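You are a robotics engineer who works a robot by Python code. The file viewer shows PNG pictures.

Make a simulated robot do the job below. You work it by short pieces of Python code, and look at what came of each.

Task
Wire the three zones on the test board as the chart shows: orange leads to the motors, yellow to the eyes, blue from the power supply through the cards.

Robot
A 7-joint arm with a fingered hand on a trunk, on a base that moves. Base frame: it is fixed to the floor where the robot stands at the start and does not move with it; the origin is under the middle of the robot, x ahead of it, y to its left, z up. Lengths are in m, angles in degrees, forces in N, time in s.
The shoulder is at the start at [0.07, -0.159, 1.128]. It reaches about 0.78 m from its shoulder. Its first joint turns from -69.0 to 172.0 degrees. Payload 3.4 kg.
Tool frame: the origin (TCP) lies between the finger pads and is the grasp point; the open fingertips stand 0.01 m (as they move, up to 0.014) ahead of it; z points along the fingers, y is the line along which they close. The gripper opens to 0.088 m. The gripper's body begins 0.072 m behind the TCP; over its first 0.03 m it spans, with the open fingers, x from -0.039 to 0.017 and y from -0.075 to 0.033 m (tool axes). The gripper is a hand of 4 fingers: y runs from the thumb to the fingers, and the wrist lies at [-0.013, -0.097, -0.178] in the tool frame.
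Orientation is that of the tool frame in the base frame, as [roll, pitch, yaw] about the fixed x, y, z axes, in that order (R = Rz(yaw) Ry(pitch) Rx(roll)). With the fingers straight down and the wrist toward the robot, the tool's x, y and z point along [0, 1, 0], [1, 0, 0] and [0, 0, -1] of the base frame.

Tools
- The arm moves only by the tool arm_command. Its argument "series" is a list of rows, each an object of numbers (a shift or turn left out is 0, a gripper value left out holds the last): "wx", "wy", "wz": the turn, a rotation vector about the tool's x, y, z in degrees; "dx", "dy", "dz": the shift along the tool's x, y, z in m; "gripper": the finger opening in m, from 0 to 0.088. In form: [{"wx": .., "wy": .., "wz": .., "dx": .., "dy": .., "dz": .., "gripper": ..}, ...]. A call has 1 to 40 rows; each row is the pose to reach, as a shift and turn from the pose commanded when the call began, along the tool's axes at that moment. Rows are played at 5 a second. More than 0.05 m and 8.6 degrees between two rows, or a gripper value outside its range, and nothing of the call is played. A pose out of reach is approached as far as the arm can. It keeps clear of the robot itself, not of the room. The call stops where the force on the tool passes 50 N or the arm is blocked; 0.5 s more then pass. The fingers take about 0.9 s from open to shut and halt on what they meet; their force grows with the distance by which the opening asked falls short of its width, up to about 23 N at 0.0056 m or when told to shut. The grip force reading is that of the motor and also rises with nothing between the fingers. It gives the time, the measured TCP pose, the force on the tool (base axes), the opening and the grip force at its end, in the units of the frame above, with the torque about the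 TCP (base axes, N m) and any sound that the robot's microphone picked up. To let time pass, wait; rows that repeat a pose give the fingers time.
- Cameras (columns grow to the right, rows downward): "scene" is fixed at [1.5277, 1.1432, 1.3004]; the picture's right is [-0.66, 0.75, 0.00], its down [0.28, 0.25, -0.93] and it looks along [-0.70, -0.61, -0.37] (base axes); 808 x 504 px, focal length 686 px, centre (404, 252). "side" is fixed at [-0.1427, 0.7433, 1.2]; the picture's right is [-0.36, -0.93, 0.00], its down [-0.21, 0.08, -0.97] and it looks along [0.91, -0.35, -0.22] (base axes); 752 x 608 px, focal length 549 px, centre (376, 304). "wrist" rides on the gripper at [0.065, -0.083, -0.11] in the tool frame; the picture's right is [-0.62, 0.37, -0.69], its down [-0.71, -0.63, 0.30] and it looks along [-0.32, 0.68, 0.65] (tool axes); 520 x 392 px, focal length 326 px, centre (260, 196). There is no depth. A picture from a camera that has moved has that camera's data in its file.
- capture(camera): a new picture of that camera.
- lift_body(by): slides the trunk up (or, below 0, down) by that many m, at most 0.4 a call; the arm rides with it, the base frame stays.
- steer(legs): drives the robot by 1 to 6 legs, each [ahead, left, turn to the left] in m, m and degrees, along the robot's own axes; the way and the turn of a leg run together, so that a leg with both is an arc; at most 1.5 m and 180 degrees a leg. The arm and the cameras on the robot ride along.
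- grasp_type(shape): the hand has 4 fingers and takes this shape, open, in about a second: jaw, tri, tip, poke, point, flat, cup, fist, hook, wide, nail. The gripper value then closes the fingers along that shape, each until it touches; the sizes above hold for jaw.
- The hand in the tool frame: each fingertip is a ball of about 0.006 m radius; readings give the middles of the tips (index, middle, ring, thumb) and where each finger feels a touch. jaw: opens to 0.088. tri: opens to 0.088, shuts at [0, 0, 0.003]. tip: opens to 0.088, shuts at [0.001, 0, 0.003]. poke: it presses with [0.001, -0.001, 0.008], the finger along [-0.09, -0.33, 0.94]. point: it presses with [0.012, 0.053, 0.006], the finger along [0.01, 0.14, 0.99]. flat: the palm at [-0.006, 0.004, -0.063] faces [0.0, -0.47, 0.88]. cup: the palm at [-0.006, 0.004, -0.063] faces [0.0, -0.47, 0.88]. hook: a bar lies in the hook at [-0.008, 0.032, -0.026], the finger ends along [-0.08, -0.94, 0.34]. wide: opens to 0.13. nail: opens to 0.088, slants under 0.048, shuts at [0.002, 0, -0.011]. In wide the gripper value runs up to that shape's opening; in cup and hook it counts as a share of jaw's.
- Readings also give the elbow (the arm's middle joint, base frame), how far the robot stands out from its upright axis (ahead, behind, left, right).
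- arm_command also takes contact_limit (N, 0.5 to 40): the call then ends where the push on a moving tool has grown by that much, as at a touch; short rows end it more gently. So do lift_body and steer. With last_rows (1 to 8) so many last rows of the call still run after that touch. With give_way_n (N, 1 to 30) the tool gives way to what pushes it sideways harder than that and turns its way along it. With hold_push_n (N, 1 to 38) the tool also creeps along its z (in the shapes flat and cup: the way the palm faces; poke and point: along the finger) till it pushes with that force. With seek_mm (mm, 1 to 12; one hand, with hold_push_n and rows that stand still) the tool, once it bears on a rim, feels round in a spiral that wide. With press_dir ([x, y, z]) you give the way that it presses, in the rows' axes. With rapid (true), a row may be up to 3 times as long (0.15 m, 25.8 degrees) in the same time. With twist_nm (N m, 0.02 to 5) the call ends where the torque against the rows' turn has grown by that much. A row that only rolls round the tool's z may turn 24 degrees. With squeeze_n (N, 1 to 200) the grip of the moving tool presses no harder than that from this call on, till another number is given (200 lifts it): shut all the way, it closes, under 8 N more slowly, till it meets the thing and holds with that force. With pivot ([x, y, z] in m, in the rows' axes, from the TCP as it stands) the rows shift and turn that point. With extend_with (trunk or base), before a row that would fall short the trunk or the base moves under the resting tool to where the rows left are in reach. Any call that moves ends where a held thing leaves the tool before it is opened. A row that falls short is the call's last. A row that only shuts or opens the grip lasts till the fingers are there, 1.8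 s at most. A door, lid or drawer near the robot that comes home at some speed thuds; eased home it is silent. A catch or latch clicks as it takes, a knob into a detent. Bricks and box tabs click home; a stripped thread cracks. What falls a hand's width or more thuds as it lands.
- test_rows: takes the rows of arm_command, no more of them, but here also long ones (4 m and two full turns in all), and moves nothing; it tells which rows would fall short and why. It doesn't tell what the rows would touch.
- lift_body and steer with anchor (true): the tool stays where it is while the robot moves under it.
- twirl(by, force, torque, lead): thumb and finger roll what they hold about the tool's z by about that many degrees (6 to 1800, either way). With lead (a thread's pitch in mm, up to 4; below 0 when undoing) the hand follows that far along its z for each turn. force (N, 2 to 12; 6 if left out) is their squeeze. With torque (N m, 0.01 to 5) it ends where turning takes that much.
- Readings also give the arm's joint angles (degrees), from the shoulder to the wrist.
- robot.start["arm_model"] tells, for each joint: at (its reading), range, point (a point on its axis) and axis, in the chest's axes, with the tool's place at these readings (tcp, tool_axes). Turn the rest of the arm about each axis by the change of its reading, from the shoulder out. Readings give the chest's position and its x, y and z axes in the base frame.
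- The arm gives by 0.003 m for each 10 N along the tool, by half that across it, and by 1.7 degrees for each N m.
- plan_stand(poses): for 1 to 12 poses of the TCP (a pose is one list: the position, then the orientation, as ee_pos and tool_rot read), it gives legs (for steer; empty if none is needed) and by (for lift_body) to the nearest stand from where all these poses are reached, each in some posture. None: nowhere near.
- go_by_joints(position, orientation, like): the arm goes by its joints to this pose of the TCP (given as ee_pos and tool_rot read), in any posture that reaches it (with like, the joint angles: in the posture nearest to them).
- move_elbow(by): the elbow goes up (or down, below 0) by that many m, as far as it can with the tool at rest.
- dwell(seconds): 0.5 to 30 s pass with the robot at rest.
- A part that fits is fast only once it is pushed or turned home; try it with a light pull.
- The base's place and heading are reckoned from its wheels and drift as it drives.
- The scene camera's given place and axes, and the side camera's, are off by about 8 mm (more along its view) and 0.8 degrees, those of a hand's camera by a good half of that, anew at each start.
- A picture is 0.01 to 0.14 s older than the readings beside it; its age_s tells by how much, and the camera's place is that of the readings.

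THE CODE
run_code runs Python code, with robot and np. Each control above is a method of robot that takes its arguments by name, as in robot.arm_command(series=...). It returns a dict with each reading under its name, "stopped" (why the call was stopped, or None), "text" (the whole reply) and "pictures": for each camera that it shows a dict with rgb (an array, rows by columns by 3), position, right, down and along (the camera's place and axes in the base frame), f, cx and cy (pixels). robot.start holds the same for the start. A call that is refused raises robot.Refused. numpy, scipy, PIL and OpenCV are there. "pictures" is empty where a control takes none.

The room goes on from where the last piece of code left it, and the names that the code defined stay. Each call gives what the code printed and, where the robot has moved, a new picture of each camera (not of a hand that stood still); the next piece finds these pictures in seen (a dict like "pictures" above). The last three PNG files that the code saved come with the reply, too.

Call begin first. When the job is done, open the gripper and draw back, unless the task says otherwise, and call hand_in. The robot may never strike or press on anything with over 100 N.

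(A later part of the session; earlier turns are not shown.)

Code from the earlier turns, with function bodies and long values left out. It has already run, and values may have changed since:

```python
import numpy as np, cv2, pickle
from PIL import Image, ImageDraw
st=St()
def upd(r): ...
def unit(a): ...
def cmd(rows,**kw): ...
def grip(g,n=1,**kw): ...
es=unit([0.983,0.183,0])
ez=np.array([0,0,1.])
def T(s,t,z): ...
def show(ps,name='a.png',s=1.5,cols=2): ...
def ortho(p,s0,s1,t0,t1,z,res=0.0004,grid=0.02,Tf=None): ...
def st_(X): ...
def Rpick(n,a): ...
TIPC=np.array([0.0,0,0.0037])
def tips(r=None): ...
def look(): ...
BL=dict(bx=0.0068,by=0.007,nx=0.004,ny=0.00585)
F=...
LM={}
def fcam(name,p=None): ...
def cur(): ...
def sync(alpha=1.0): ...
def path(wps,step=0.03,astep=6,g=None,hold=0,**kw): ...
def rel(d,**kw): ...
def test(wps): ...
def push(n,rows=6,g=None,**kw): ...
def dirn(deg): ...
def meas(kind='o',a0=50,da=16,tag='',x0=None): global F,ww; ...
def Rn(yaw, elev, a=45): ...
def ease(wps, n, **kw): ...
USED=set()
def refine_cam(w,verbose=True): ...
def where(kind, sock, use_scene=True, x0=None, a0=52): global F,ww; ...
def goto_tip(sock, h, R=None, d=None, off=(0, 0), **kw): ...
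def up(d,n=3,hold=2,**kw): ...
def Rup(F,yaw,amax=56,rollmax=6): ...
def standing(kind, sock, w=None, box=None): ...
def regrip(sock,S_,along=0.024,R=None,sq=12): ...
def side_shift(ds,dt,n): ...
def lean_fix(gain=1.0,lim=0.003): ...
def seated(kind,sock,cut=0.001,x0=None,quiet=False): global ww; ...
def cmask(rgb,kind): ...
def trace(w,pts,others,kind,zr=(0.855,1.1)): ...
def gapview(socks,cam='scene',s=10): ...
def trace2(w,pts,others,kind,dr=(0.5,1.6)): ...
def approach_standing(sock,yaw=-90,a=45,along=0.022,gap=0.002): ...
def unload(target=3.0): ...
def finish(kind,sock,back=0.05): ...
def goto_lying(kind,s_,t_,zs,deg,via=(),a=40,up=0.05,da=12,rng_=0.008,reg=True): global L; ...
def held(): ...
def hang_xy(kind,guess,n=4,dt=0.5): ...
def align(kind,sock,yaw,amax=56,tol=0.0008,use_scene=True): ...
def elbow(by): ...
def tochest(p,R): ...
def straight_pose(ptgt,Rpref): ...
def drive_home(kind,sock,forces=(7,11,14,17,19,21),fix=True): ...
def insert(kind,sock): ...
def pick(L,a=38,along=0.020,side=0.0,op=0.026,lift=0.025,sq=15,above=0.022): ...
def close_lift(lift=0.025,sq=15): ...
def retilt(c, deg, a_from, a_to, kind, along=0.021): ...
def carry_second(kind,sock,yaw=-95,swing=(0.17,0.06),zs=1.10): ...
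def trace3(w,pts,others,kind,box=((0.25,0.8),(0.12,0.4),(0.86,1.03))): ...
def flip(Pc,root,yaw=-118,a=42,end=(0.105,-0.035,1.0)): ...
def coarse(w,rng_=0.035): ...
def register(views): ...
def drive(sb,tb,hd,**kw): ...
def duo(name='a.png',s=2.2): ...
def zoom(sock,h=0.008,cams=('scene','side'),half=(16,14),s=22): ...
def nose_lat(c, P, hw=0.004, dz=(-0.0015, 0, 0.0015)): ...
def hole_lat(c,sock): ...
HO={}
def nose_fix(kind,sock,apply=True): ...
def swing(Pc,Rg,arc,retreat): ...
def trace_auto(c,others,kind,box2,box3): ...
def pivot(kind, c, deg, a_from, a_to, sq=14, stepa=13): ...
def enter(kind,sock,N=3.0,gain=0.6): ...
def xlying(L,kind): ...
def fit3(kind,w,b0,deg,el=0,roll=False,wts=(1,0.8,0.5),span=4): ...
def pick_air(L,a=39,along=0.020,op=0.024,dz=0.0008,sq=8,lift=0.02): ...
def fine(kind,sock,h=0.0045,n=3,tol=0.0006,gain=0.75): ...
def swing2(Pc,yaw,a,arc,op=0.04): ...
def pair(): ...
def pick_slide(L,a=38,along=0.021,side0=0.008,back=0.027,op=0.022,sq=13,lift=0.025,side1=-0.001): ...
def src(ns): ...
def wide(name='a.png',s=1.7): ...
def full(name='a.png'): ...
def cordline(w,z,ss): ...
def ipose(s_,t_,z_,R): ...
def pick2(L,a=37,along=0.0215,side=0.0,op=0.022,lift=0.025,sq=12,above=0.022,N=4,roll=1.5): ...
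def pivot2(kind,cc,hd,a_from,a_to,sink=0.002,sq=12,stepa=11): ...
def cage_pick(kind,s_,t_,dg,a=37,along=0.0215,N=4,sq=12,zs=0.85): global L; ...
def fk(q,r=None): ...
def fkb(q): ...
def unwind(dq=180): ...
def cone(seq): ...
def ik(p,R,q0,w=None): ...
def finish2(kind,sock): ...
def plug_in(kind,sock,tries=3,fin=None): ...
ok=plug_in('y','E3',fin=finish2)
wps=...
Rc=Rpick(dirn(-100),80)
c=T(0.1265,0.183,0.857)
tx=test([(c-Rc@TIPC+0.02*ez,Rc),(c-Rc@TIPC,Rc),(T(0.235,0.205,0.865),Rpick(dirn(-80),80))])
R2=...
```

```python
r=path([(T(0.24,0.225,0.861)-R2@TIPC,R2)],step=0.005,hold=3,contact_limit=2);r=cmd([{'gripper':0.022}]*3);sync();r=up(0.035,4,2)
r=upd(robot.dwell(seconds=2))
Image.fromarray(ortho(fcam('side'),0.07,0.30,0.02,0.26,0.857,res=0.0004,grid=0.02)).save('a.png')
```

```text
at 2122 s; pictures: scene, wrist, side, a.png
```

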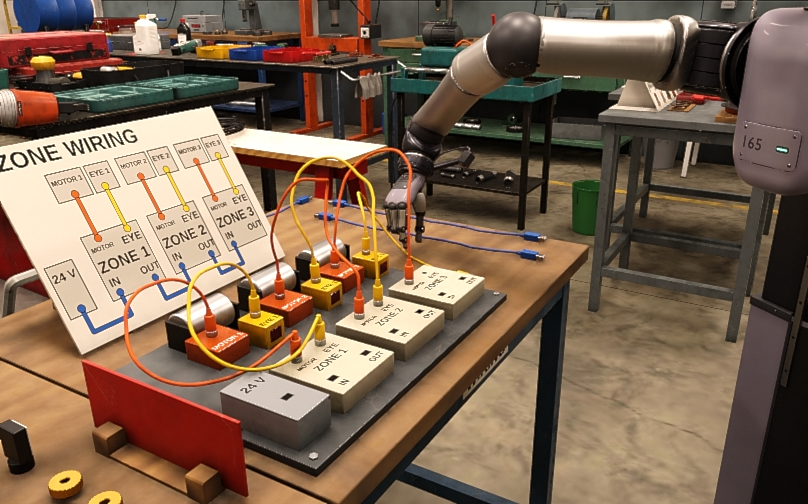

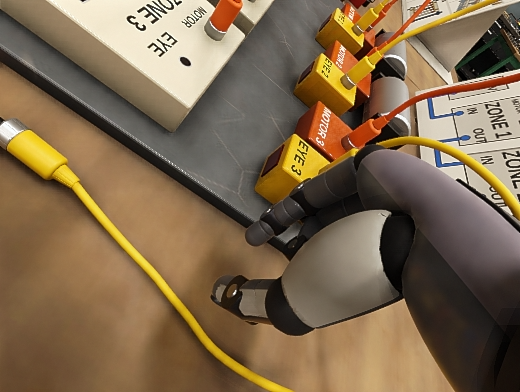

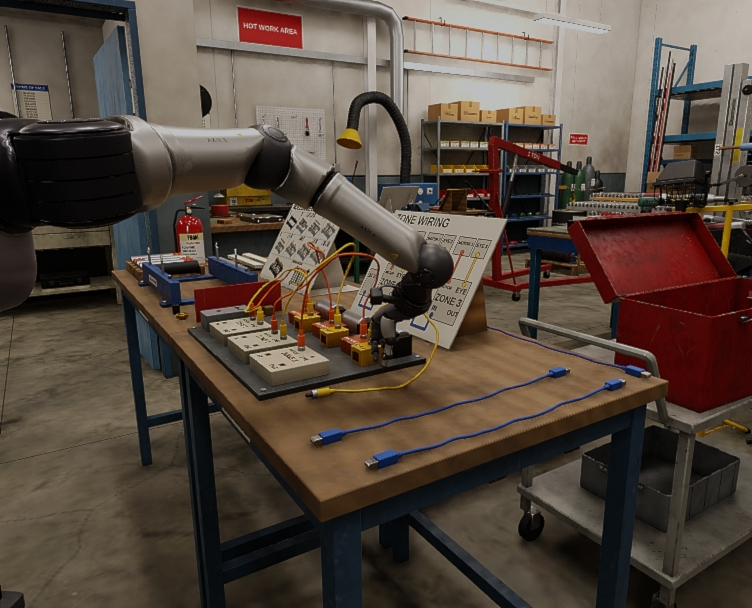

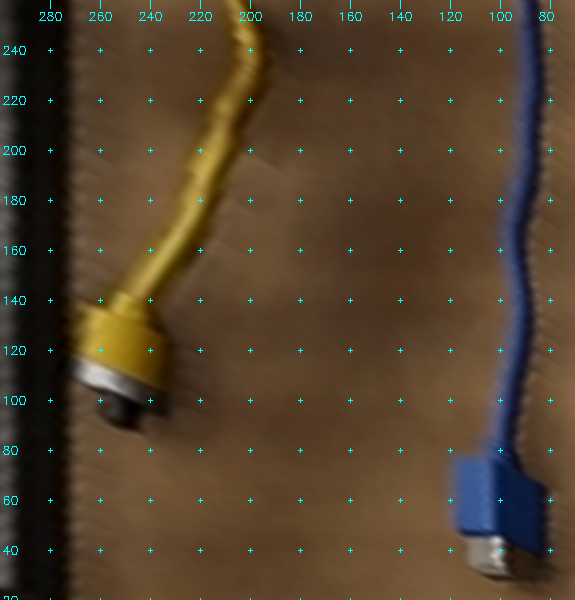

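```python
L=goto_lying('y',0.251,0.118,0.85,-83,via=[(T(0.24,0.19,0.93),Rn(-83,-15))],a=44,rng_=0.01,da=16)
if L and L['score']>60:
    c=L['X']-0.0215*L['n'];b=st_(c);dg=L['x'][2];R=Rpick(dirn(dg),48);c1=T(b[0],b[1],0.8605)
    grip(0.02);r=path([(c1-R@TIPC+0.02*ez,R)],step=0.012);r=path([(c1-R@TIPC,R)],step=0.004,contact_limit=3,hold=1);print(r['stopped'],np.round(tips()[[0,3]],4),r.get('touch'))
    if not r['stopped']:
        R2=Rpick(dirn(-84),42);r=path([(T(0.222,b[1]-0.002,0.8605)-R2@TIPC,R2)],step=0.004,astep=2,contact_limit=3,hold=2);print(r['stopped'])
        ok=cage_pick('y',0.224,b[1]-0.007,-82,a=35,along=0.022,N=3.5);print(ok,[int(a) for a in st.r['joint angles']])
        im=meas('y',a0=42);show([im],'b.png',s=1)
```

```text
reg ['tM3', 'tE3', 'tZ3', 'tI3', 'tO3', 'cE3', 'IN3', 'OUT3'] shift [ 0.6 -0.3  0.7] rms 0.22
lying [251.1 115.6 -83.4   1.4  -0.   -0.1] score 91
None [[0.2683 0.1231 0.8596]
 [0.2351 0.1201 0.8614]] None
None
 reg ['tM3', 'tE3', 'tZ3', 'tI3', 'tO3', 'bM3', 'bE3', 'cE3', 'IN3', 'OUT3'] shift [ 0.6  0.1 -0.7] rms 0.22
lying [229.1 106.3 -68.    1.5  -0.   -0. ] score 84
None
down [[0.2425 0.1166 0.8578]
 [0.211  0.1053 0.8589]] [0.27, 0.19, 2.53] [False, False, True, False]
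shut [0.858  0.8575] 0.004 5.8
lifted 0.0031 5.5 [[0.0006, 0.0063, 0.0043], None, None, [0.0006, -0.0078, 0.0032]]
True [91, 34, -35, 75, 86, -98, -100]
 [43.4  3.8 -0.2 22.2 -1.9 -0.3] 98 tip [0.2384 0.0826 0.8857] n s,t,z [ 0.307 -0.941  0.142]
at 2138 s; pictures: scene, wrist, side, b.png
```

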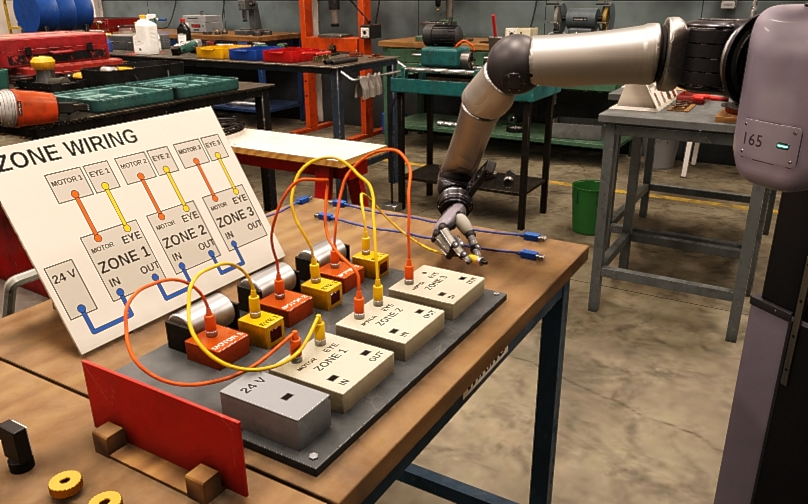

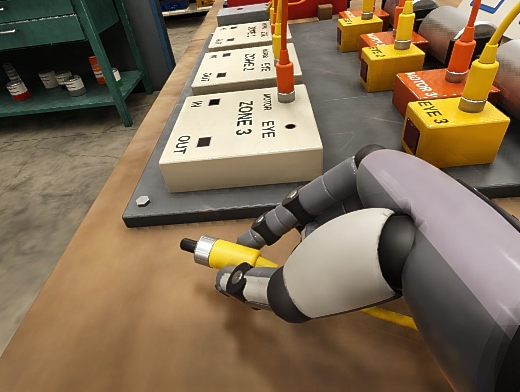

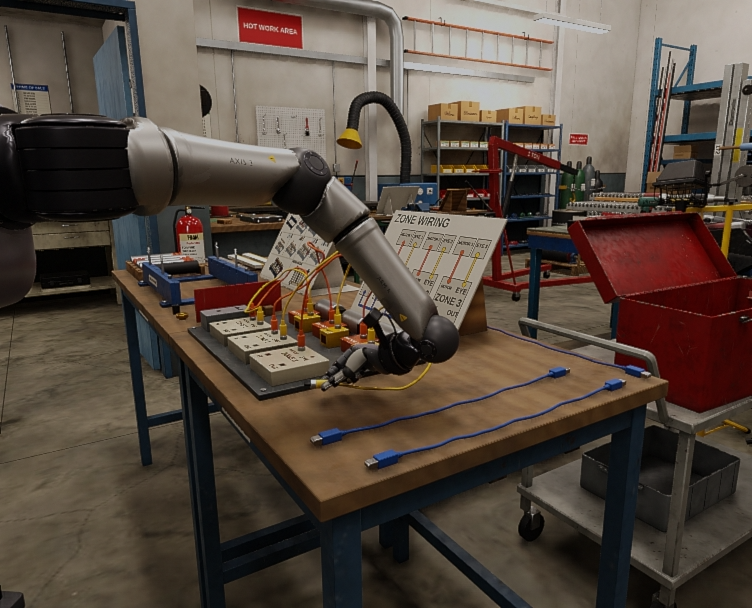

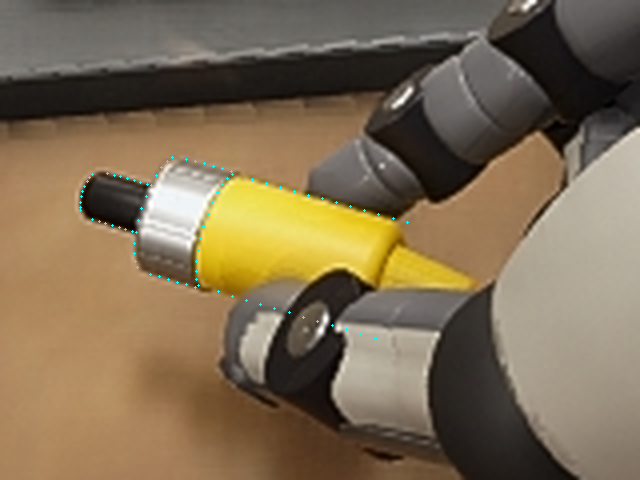

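```python
E3top=np.array([0.33,0.261,0.941])
W=[((0.225,0.11,1.0),Rn(-70,8,44)),((0.25,0.11,1.13),Rn(-60,20,44)),((0.33,0.12,1.23),Rn(-50,28,44)),((0.44,0.13,1.235),Rn(-48,18,44)),((0.52,0.12,1.18),Rn(-55,-5,44))]
print([round(float(np.linalg.norm(np.array(p)-E3top)),3) for p,_ in W])
wps=[(T(*p),R) for p,R in W];tx=test(wps);print(tx)
if tx=='ok':
    r=ease(wps,40,hold=2);print(r['stopped'],r.get('mean force'),held(),[int(a) for a in r['joint angles']])
    meas('y',a0=46,x0=F['x'])
wide()
```

```text
[0.193, 0.255, 0.322, 0.34, 0.336]
ok
None [-0.41, 0.3, 0.42] True [136, -7, -37, 84, 89, -69, -50]
 [42.9 -0.1  0.2 21.7 -1.6 -1. ] 95 tip [0.5411 0.0936 1.171 ] n s,t,z [ 0.578 -0.81  -0.102]
at 2147 s; pictures: scene, wrist, side, a.png
```

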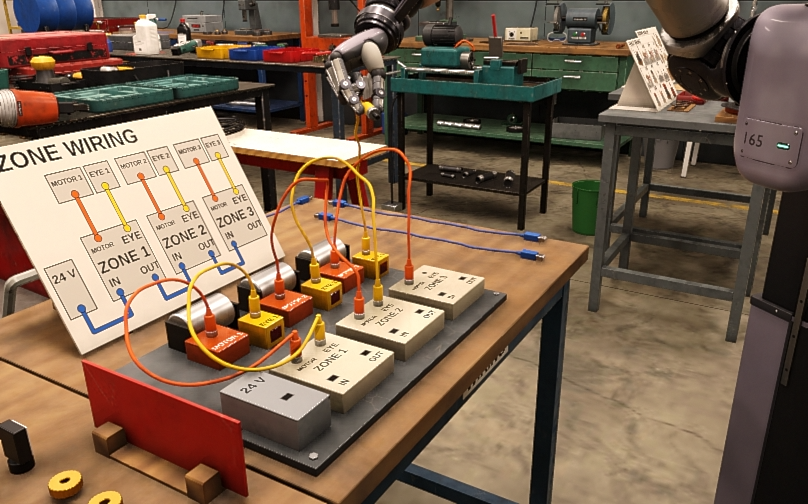

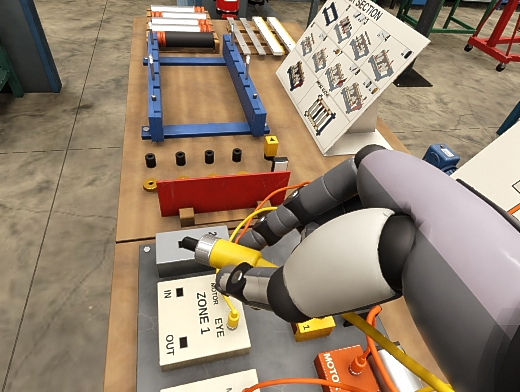

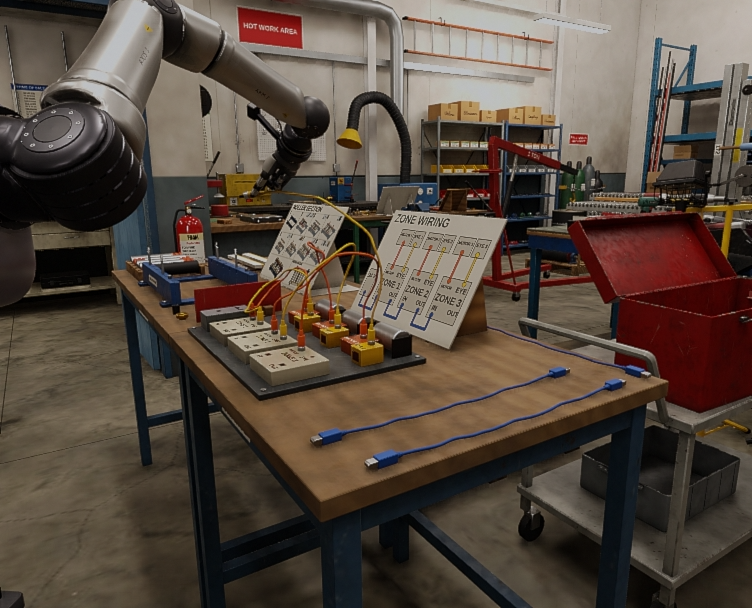

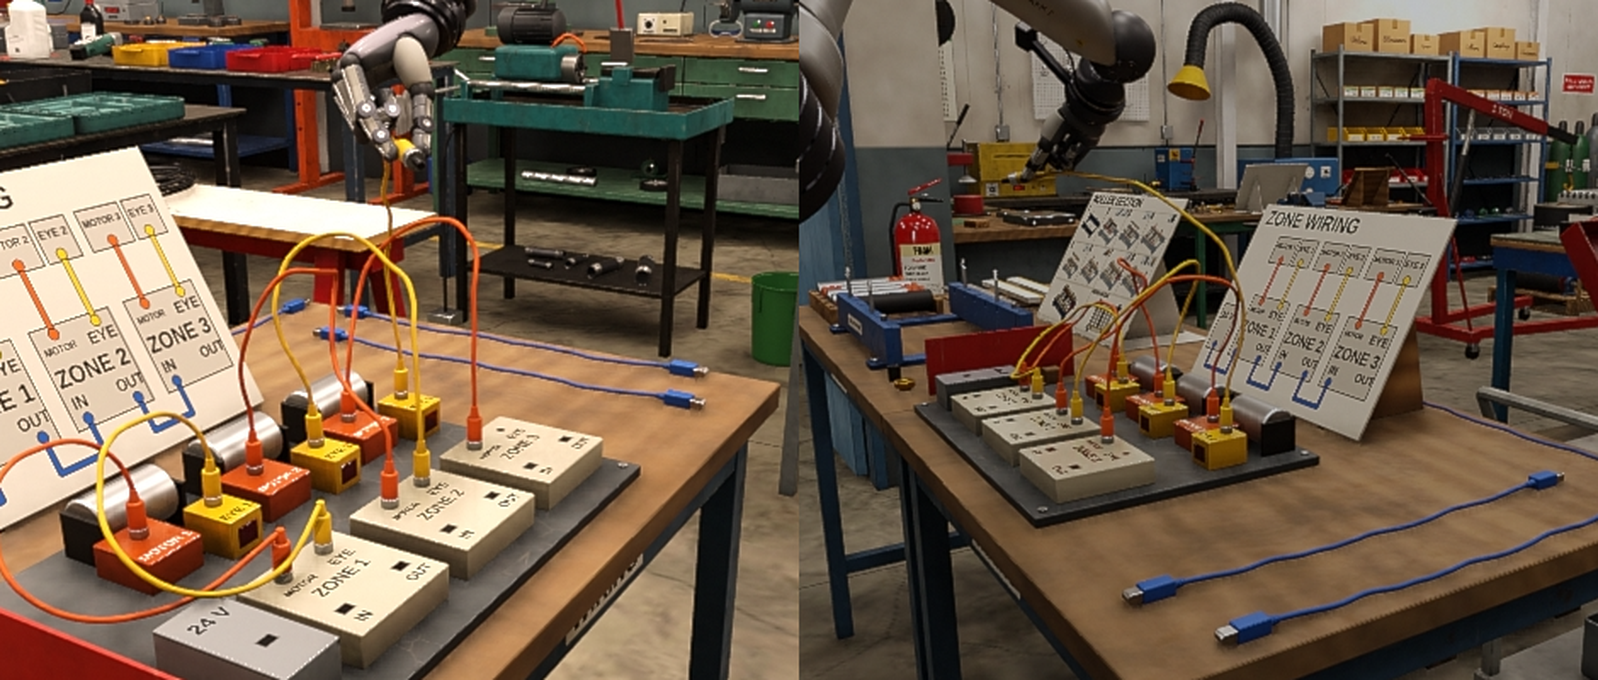

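```python
wps=[(T(0.55,0.11,1.12),Rn(-68,-28,44)),(T(0.51,0.09,1.08),Rn(-82,-42,44))];tx=test(wps);print(tx)
if tx=='ok':
    r=ease(wps,18,hold=1);print(r['stopped'],held(),[int(a) for a in r['joint angles']]);elbow(0.3);sync();meas('y',a0=46,x0=F['x'])
    S=T(*LM['cE3']);Ri=Rup(F,-98)
    wps=[(T(0.44,0.08,1.03),Rn(-90,-62,46)),(T(0.36,0.095,0.98),Rn(-96,-84,46))];tx=test(wps+[(S+0.022*ez-Ri@F['tip'],Ri),(S-0.012*ez-Ri@F['tip'],Ri)]);print(tx)
    if tx=='ok':
        r=ease(wps,22,hold=1);print(r['stopped'],held(),[int(a) for a in r['joint angles']]);meas('y',a0=47,x0=F['x'])
wide()
```

```text
ok
None True [139, -9, -21, 94, 75, -45, -88]
elbow [0.6687, 0.7712, 1.4187] [141, -5, -18, 94, 70, -41, -86] 
 [44.   2.1 -0.5 21.6 -1.2 -0.5] 126 tip [0.514  0.0683 1.0546] n s,t,z [ 0.07  -0.744 -0.664]
ok
None True [147, 36, -8, 136, -9, 42, -85]
 [44.2  2.6  0.2 21.2 -0.8 -1.1] 93 tip [0.3554 0.0947 0.9457] n s,t,z [-0.056 -0.06  -0.997]
at 2157 s; pictures: scene, wrist, side, a.png
```

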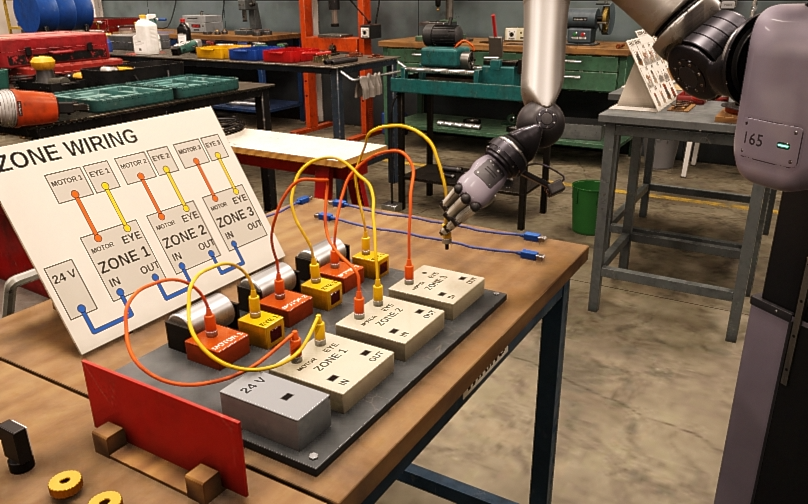

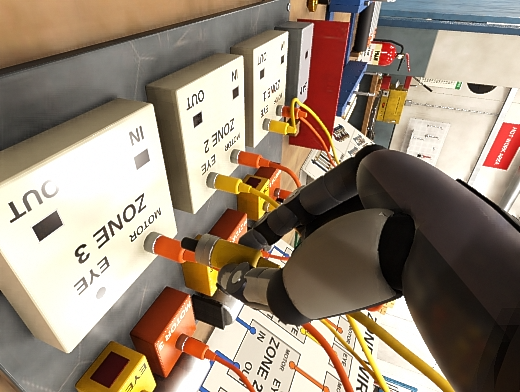

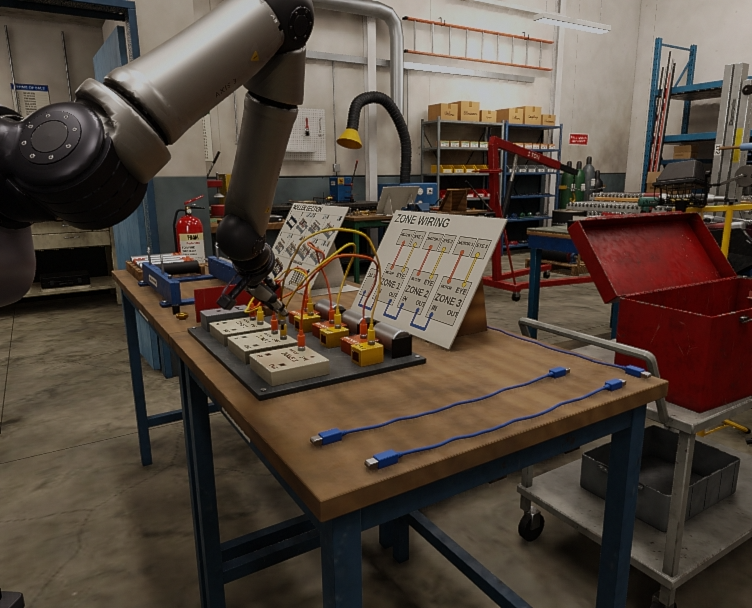

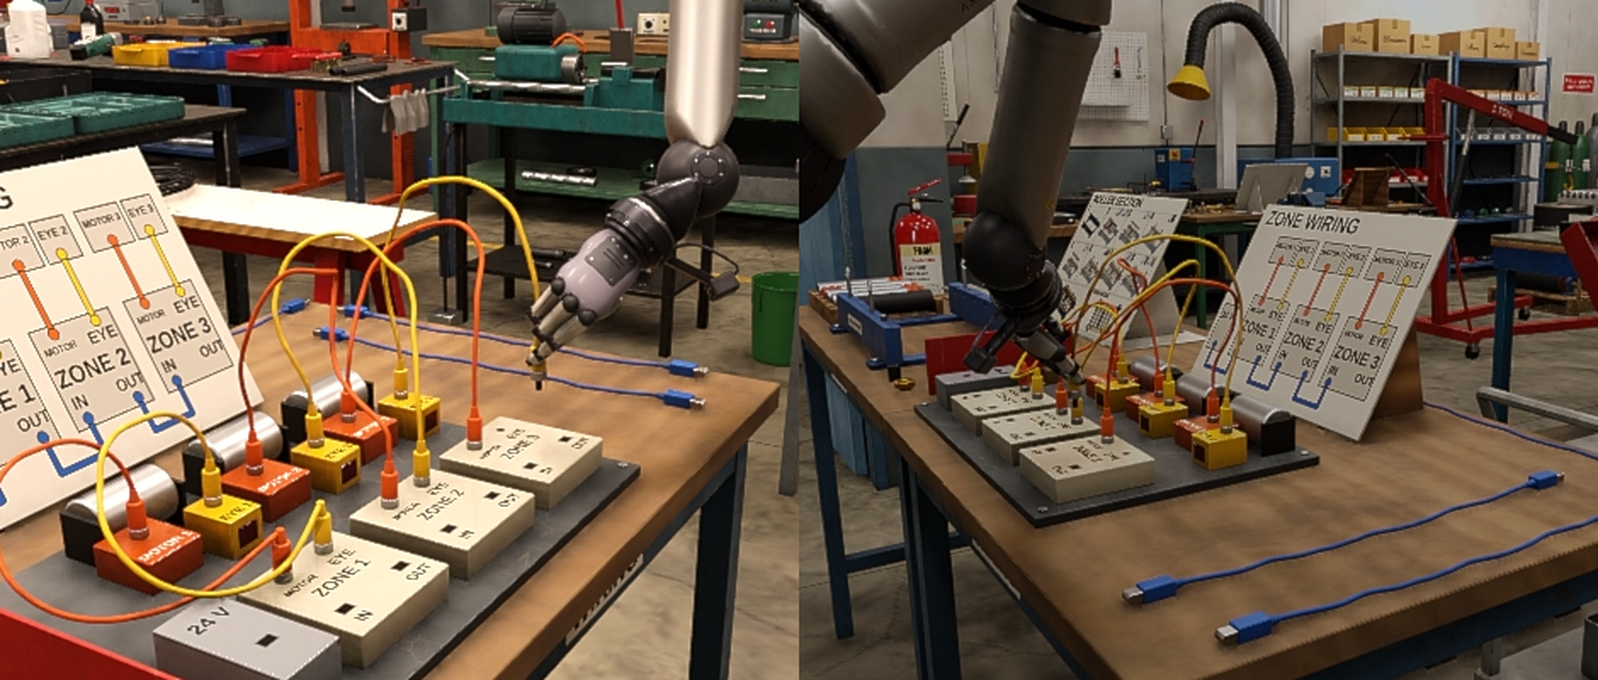

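```python
Ri=Rup(F,-97);hp=S+0.022*ez-Ri@F['tip']
wps=[(hp+0.025*dirn(-100)-0.003*es,Ri),(hp,Ri)];tx=test(wps+[(S-0.012*ez-Ri@F['tip'],Ri),(hp+0.03*ez+0.06*dirn(-97),Ri)]);print(tx)
if tx=='ok':
    r=ease(wps,12,hold=2);print(r['stopped'],r.get('mean force'),held(),[int(a) for a in r['joint angles']]);where('y','cE3',x0=F['x'],a0=F['x'][0])
    if np.hypot(*st.d[:2])<0.004 and F['score']>70 and np.abs(st.n[:2]).max()<0.08:
        ok=plug_in('y','cE3');print(ok,USED)
wide('b.png')
```

```text
ok
None [0.36, -0.07, -0.3] True [140, 47, -12, 128, -25, 44, -85]
 reg ['tM3', 'tE3', 'tZ3', 'tI3', 'tO3', 'bE3', 'tM2', 'tE2', 'tZ2', 'tI2', 'tO2', 'bE2', 'cE3', 'IN3', 'OUT3', 'IN2', 'OUT2'] shift [ 1.  -0.9 -0.2] rms 0.39
 scene shift [-1.6 -0.2] q 1.25
 fit [44.   3.2 -0.4 21.4 -1.  -0.7] 94 | tip-socket mm [-1.4 -0.3 20.8] -> [-0.5  0.7 20.4] | lean s,t [-0.7  0.6] | cam z 0.976
 reg ['tM3', 'tE3', 'tZ3', 'tI3', 'tO3', 'bE3', 'tM2', 'tE2', 'tZ2', 'tI2', 'tO2', 'cE3', 'IN3', 'OUT3', 'IN2', 'OUT2'] shift [ 0.7 -0.9  0.5] rms 0.3
 scene shift [-1.2 -0.2] q 1.29
 fit [43.2  3.3  0.1 21.4 -1.  -0.6] 105 | tip-socket mm [-0.1 -1.1  9.7] -> [ 0.5 -0.3  9.4] | lean s,t [-0.7  1.3] | cam z 0.965
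   nose [0.7 0.2]  scene -0.6 (w 5.4 q 154) side 0.1 (w 6.2 q 58) wrist -0.6
 reg ['tM3', 'tE3', 'tZ3', 'tI3', 'tO3', 'bE3', 'tM2', 'tE2', 'tZ2', 'tI2', 'tO2', 'IN3', 'OUT3', 'IN2', 'OUT2'] shift [ 1.5 -1.2 -0.3] rms 0.2
 scene shift [-1.4 -0.2] q 1.25
 fit [42.7  2.9  0.2 21.3 -0.6 -0.9] 100 | tip-socket mm [-1.1 -1.2  4.4] -> [-0.4 -0.3  4. ] | lean s,t [-0.3  1.8] | cam z 0.96
   nose [-0.4  0.1]  scene 0.2 (w 5.3 q 178) side 0.5 (w 5.2 q 84) wrist 0.1
entry [-0.29, 0.18, 1.32]  sank 3.0
   fit [41.9  3.4 -0.4 21.3 -1.8 -0.5] 69 | gap 8.3 off [ 0.1 -0.3] | lean [-0.7  2.7]
on the rim
 reg ['tM3', 'tE3', 'tZ3', 'tI3', 'tO3', 'bE3', 'tM2', 'tE2', 'tZ2', 'tI2', 'tO2', 'IN3', 'OUT3', 'IN2', 'OUT2'] shift [ 1.2 -0.9  0.5] rms 0.19
 scene shift [-0.6 -0.2] q 1.36
 fit [42.2  1.6  0.  21.5 -0.6 -2. ] 105 | tip-socket mm [-0.2 -1.1  0.3] -> [ 0.1 -0.7  0.1] | lean s,t [0.9 2.2] | cam z 0.956
   nose [ 0.1 -0.4]  scene 0.3 (w 5.7 q 145) side -0.1 (w 6.2 q 97) wrist -0.5
entry [-0.1, 0.21, 1.42]  sank 3.0
   fit [42.6  2.9 -1.2 21.4 -1.8 -0.6] 68 | gap 8.0 off [ 0.1 -0.3] | lean [-0.3  2. ]
6 N shift [-0.1  0.9] F [ 0.3 -0.5  4. ]  
   fit [41.4  2.6  0.1 20.6 -1.2 -0.6] 67 | gap 5.8 off [ 0.4 -0.2] | lean [0.2 3.2]
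9 N shift [0.1 1.3] F [ 0.  -0.9  7.6]  
   fit [43.   2.8  0.1 19.9 -0.6 -1. ] 55 | gap 5.2 off [0.2 0.1] | lean [-0.1  1.8]
12 N shift [-0.   0.7] F [-0.8 -0.7 10.4] snap 
   fit [45.2  2.5 -0.2 20.3 -1.3 -0.8] 49 | gap 1.2 off [ 0.5 -0.4] | lean [-0.1 -0.4]
14.5 N shift [-0.  -0.1] F [-0.5  0.2 13.1]  
   fit [45.8  3.1 -0.3 19.4 -1.3 -0.8] 56 | gap -0.1 off [ 0.5 -0.4] | lean [-0.6 -0.8]
 standing cE3 lean [2.9 2.8] gap mm 1.0 [-0.1 -0.7] 57
True {'M2', 'cE2', 'M3', 'cE3', 'cM1', 'E1', 'cM2', 'E2', 'M1', 'cM3', 'cE1', 'E3'}
at 2189 s; pictures: scene, wrist, side, a.png, b.png
```

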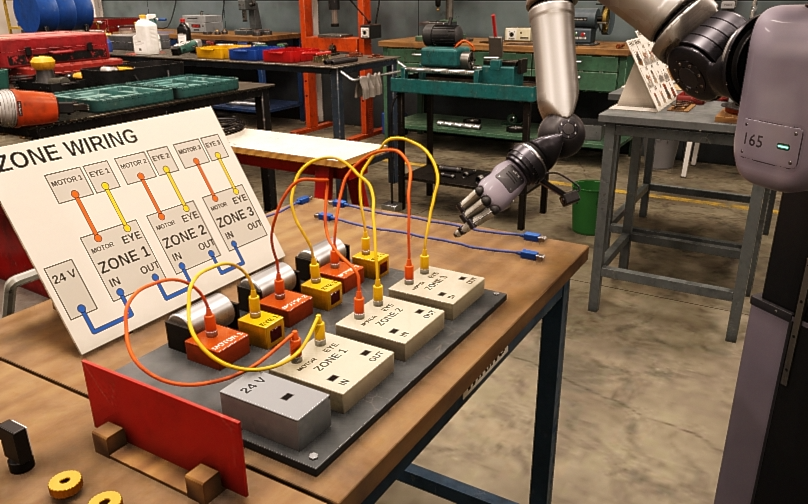

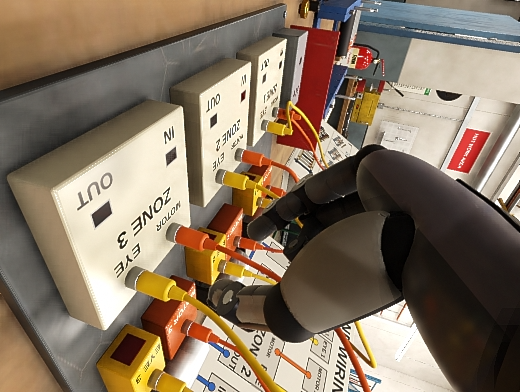

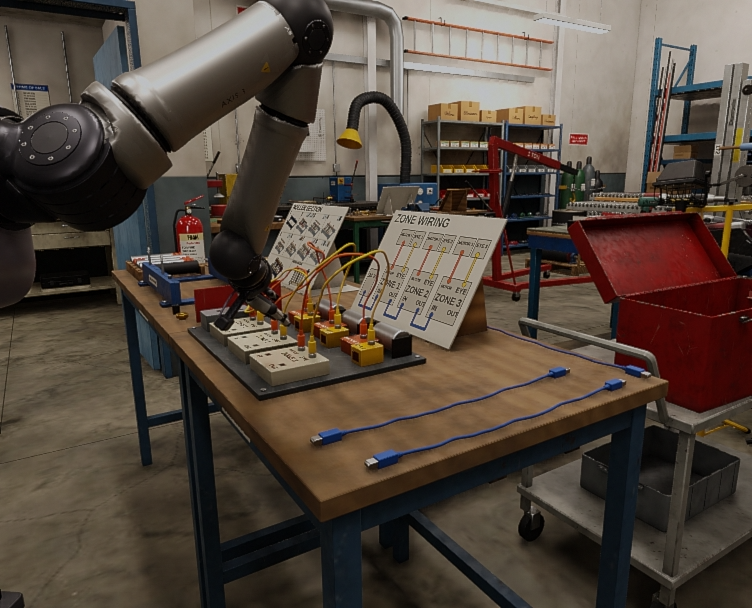

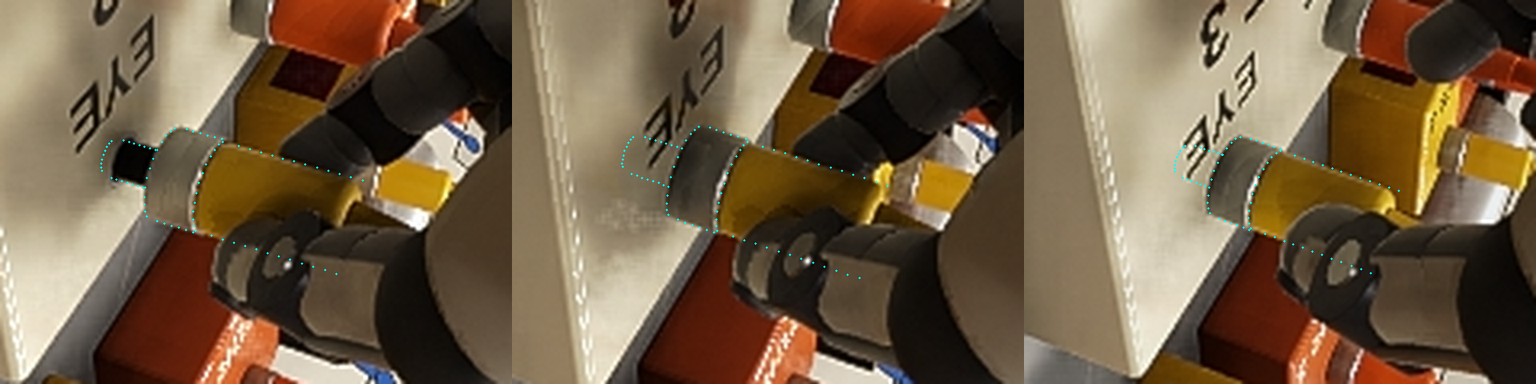

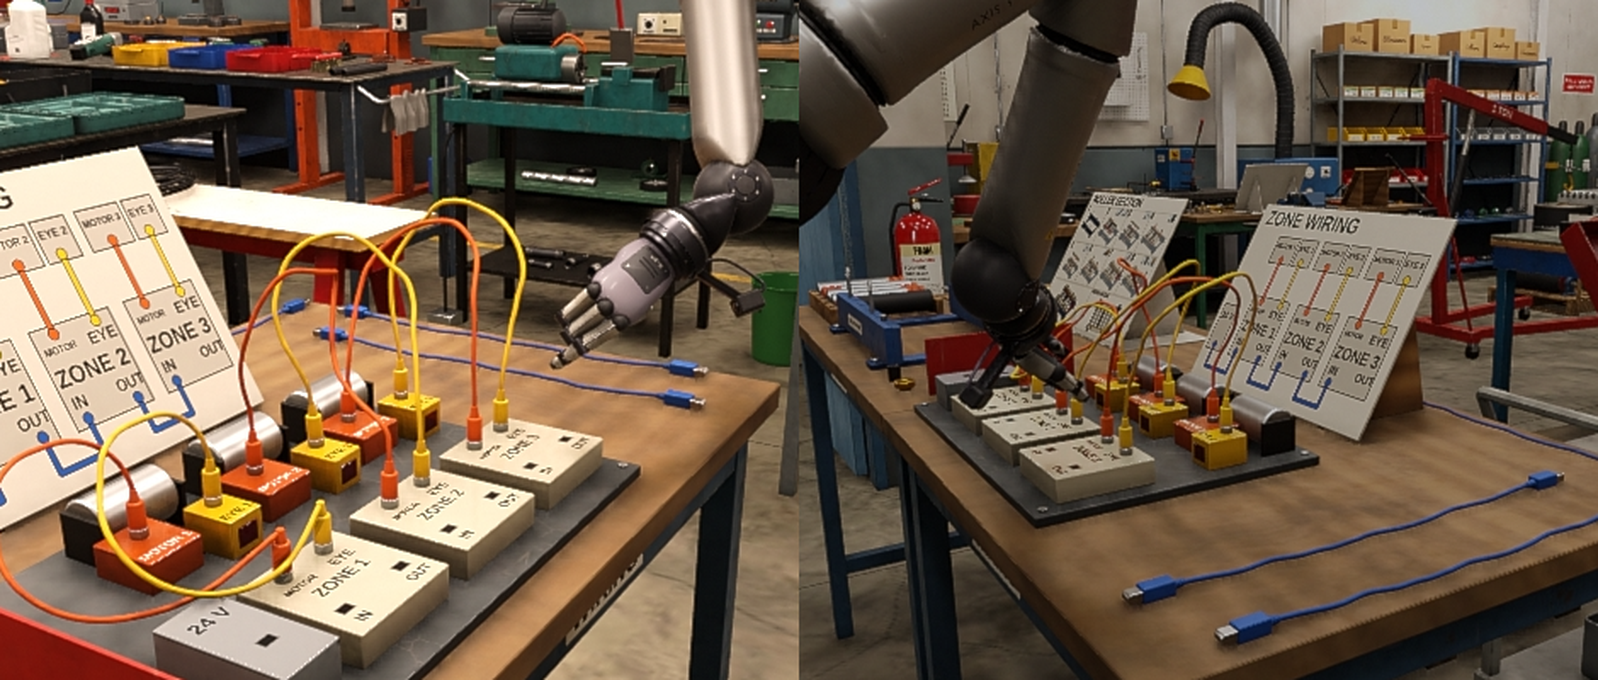

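```python
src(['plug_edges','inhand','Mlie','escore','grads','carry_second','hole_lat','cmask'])
w=refine_cam(look());ims=[ortho(w,LM[k][0]-0.012,LM[k][0]+0.012,LM[k][1]-0.012,LM[k][1]+0.012,0.89,res=0.00006,grid=0.004) for k in('OUT3','IN3')]
Image.fromarray(np.hstack(ims)).save('b.png')
grip(0.024)
via=[(T(0.33,0.06,0.99),Rn(-90,-45)),(T(0.27,0.05,0.97),Rn(-90,-18)),(T(0.19,0.07,0.95),Rn(-90,-8))]
L=goto_lying('b',0.104,0.058,0.85,-90,via=via,a=38,rng_=0.008,da=12)
print([int(a) for a in st.r['joint angles']])
if L: xlying(L,'b')
```

```text
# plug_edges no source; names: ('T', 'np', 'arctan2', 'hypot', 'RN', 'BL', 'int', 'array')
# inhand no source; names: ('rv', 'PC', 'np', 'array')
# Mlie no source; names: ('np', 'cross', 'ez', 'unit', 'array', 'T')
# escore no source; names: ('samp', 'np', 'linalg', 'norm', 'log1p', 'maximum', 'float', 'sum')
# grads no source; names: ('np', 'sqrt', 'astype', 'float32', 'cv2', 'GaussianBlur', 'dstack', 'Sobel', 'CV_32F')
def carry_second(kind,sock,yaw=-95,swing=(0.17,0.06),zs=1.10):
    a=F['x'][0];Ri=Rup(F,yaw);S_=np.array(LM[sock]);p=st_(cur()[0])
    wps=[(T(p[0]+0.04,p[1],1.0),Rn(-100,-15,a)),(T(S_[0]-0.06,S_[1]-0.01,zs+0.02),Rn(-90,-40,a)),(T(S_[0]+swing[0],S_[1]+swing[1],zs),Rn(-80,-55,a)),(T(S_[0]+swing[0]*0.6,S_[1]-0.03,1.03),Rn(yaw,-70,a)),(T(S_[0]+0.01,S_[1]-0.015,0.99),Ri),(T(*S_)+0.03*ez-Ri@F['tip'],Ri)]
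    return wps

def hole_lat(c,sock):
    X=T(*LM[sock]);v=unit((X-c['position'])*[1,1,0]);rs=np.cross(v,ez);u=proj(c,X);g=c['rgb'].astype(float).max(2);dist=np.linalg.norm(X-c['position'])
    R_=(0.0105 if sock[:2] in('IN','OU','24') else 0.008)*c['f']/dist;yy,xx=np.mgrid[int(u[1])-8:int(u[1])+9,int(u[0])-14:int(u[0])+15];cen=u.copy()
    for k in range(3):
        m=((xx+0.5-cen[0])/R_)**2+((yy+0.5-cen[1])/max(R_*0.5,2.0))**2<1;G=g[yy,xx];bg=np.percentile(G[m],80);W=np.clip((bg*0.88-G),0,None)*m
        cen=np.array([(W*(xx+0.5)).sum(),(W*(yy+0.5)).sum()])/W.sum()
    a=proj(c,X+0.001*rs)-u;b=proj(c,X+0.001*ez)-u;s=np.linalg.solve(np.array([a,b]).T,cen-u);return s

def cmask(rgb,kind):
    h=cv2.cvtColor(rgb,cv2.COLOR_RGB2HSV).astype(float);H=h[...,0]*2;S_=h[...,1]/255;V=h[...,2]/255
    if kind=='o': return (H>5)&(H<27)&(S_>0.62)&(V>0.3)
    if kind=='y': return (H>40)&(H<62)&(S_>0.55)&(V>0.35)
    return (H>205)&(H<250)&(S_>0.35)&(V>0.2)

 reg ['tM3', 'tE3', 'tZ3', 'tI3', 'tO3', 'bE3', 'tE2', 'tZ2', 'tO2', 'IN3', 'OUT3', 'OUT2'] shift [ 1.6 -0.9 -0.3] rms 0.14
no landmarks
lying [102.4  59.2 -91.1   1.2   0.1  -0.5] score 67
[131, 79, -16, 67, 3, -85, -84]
at 2195 s; pictures: scene, wrist, side, b.png, a.png
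```

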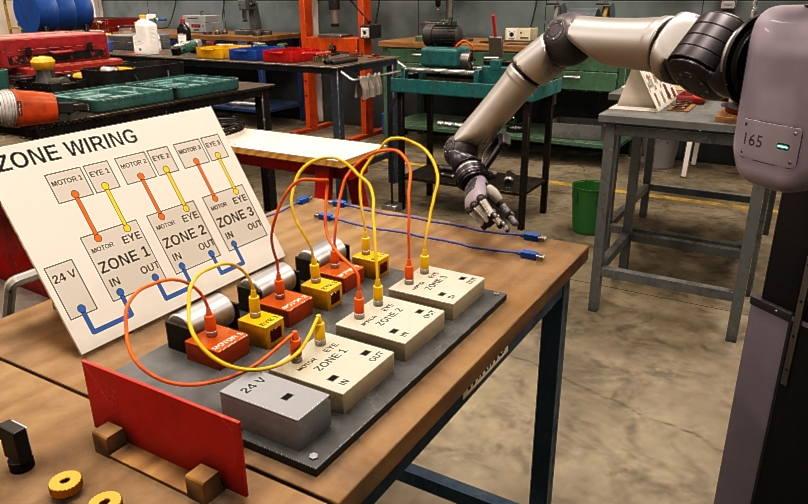

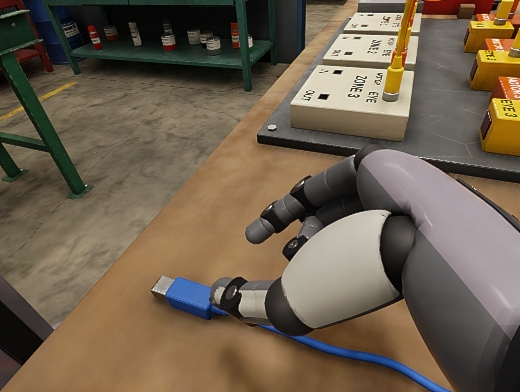

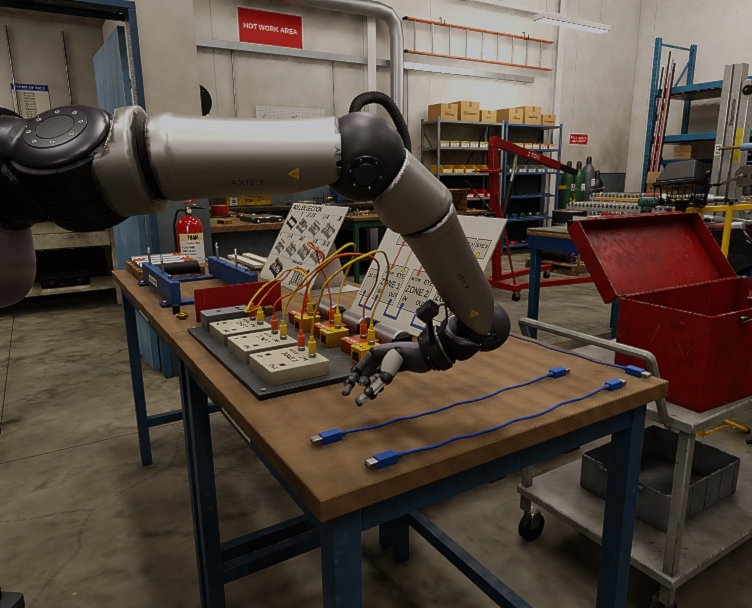

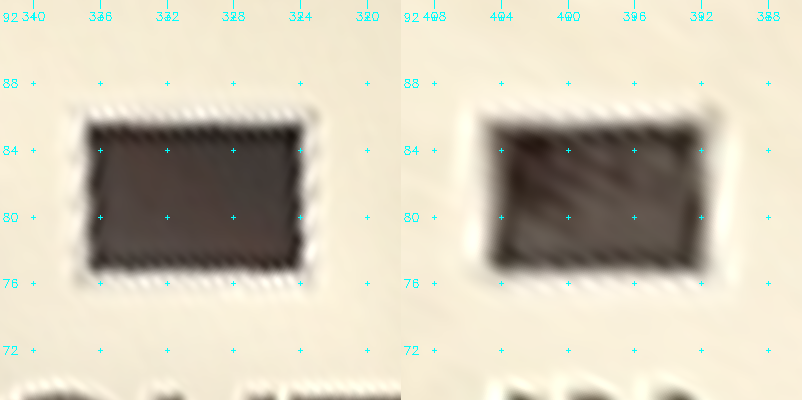

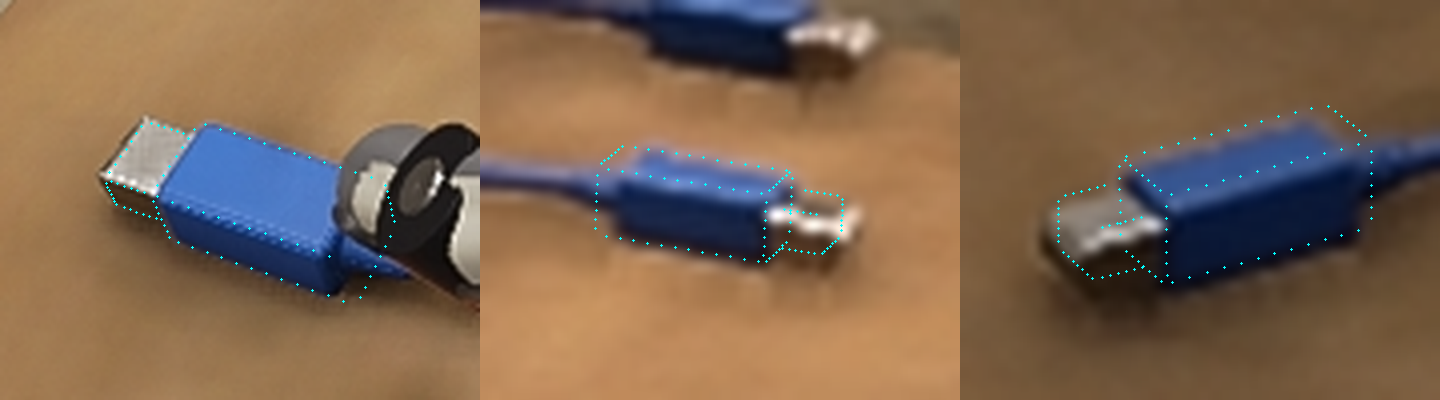

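```python
for nm in ('scene','side'):
    c=robot.capture(camera=nm)['pictures'][nm]
    Image.fromarray(c['rgb']).resize((c['rgb'].shape[1]*2,c['rgb'].shape[0]*2),Image.LANCZOS).save(nm+'.png')
c=robot.capture(camera='wrist')['pictures']['wrist']
Image.fromarray(c['rgb']).resize((1040,784),Image.LANCZOS).save('w.png')
print(LM);print(HO.keys());print(BL)
```

```text
{'cM3': (0.388, 0.143, 0.89), 'cE3': (0.34, 0.143, 0.89), 'IN3': (0.398, 0.081, 0.89), 'OUT3': (0.33, 0.081, 0.89), 'M3': (0.392, 0.2795, 0.8903), 'E3': (0.33, 0.261, 0.896), 'cM2': (0.523, 0.143, 0.89), 'cE2': (0.47500000000000003, 0.143, 0.89), 'IN2': (0.533, 0.081, 0.89), 'OUT2': (0.465, 0.081, 0.89), 'M2': (0.527, 0.2795, 0.8903), 'E2': (0.465, 0.261, 0.896), 'cM1': (0.658, 0.143, 0.89), 'cE1': (0.6100000000000001, 0.143, 0.89), 'IN1': (0.668, 0.081, 0.89), 'OUT1': (0.6000000000000001, 0.081, 0.89), 'M1': (0.662, 0.2795, 0.8903), 'E1': (0.6000000000000001, 0.261, 0.896), '24V': (np.float64(0.7386760051661857), np.float64(0.08895007669507929), np.float64(0.9022729599858677))}
dict_keys(['cM3', 'cE3', 'IN3', 'OUT3', 'M3', 'E3', 'cM2', 'cE2', 'IN2', 'OUT2', 'M2', 'E2', 'cM1', 'cE1', 'IN1', 'OUT1', 'M1', 'E1', '24V'])
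{'bx': 0.0068, 'by': 0.007, 'nx': 0.004, 'ny': 0.00585}
at 2195 s; pictures: scene.png, side.png, w.png
```

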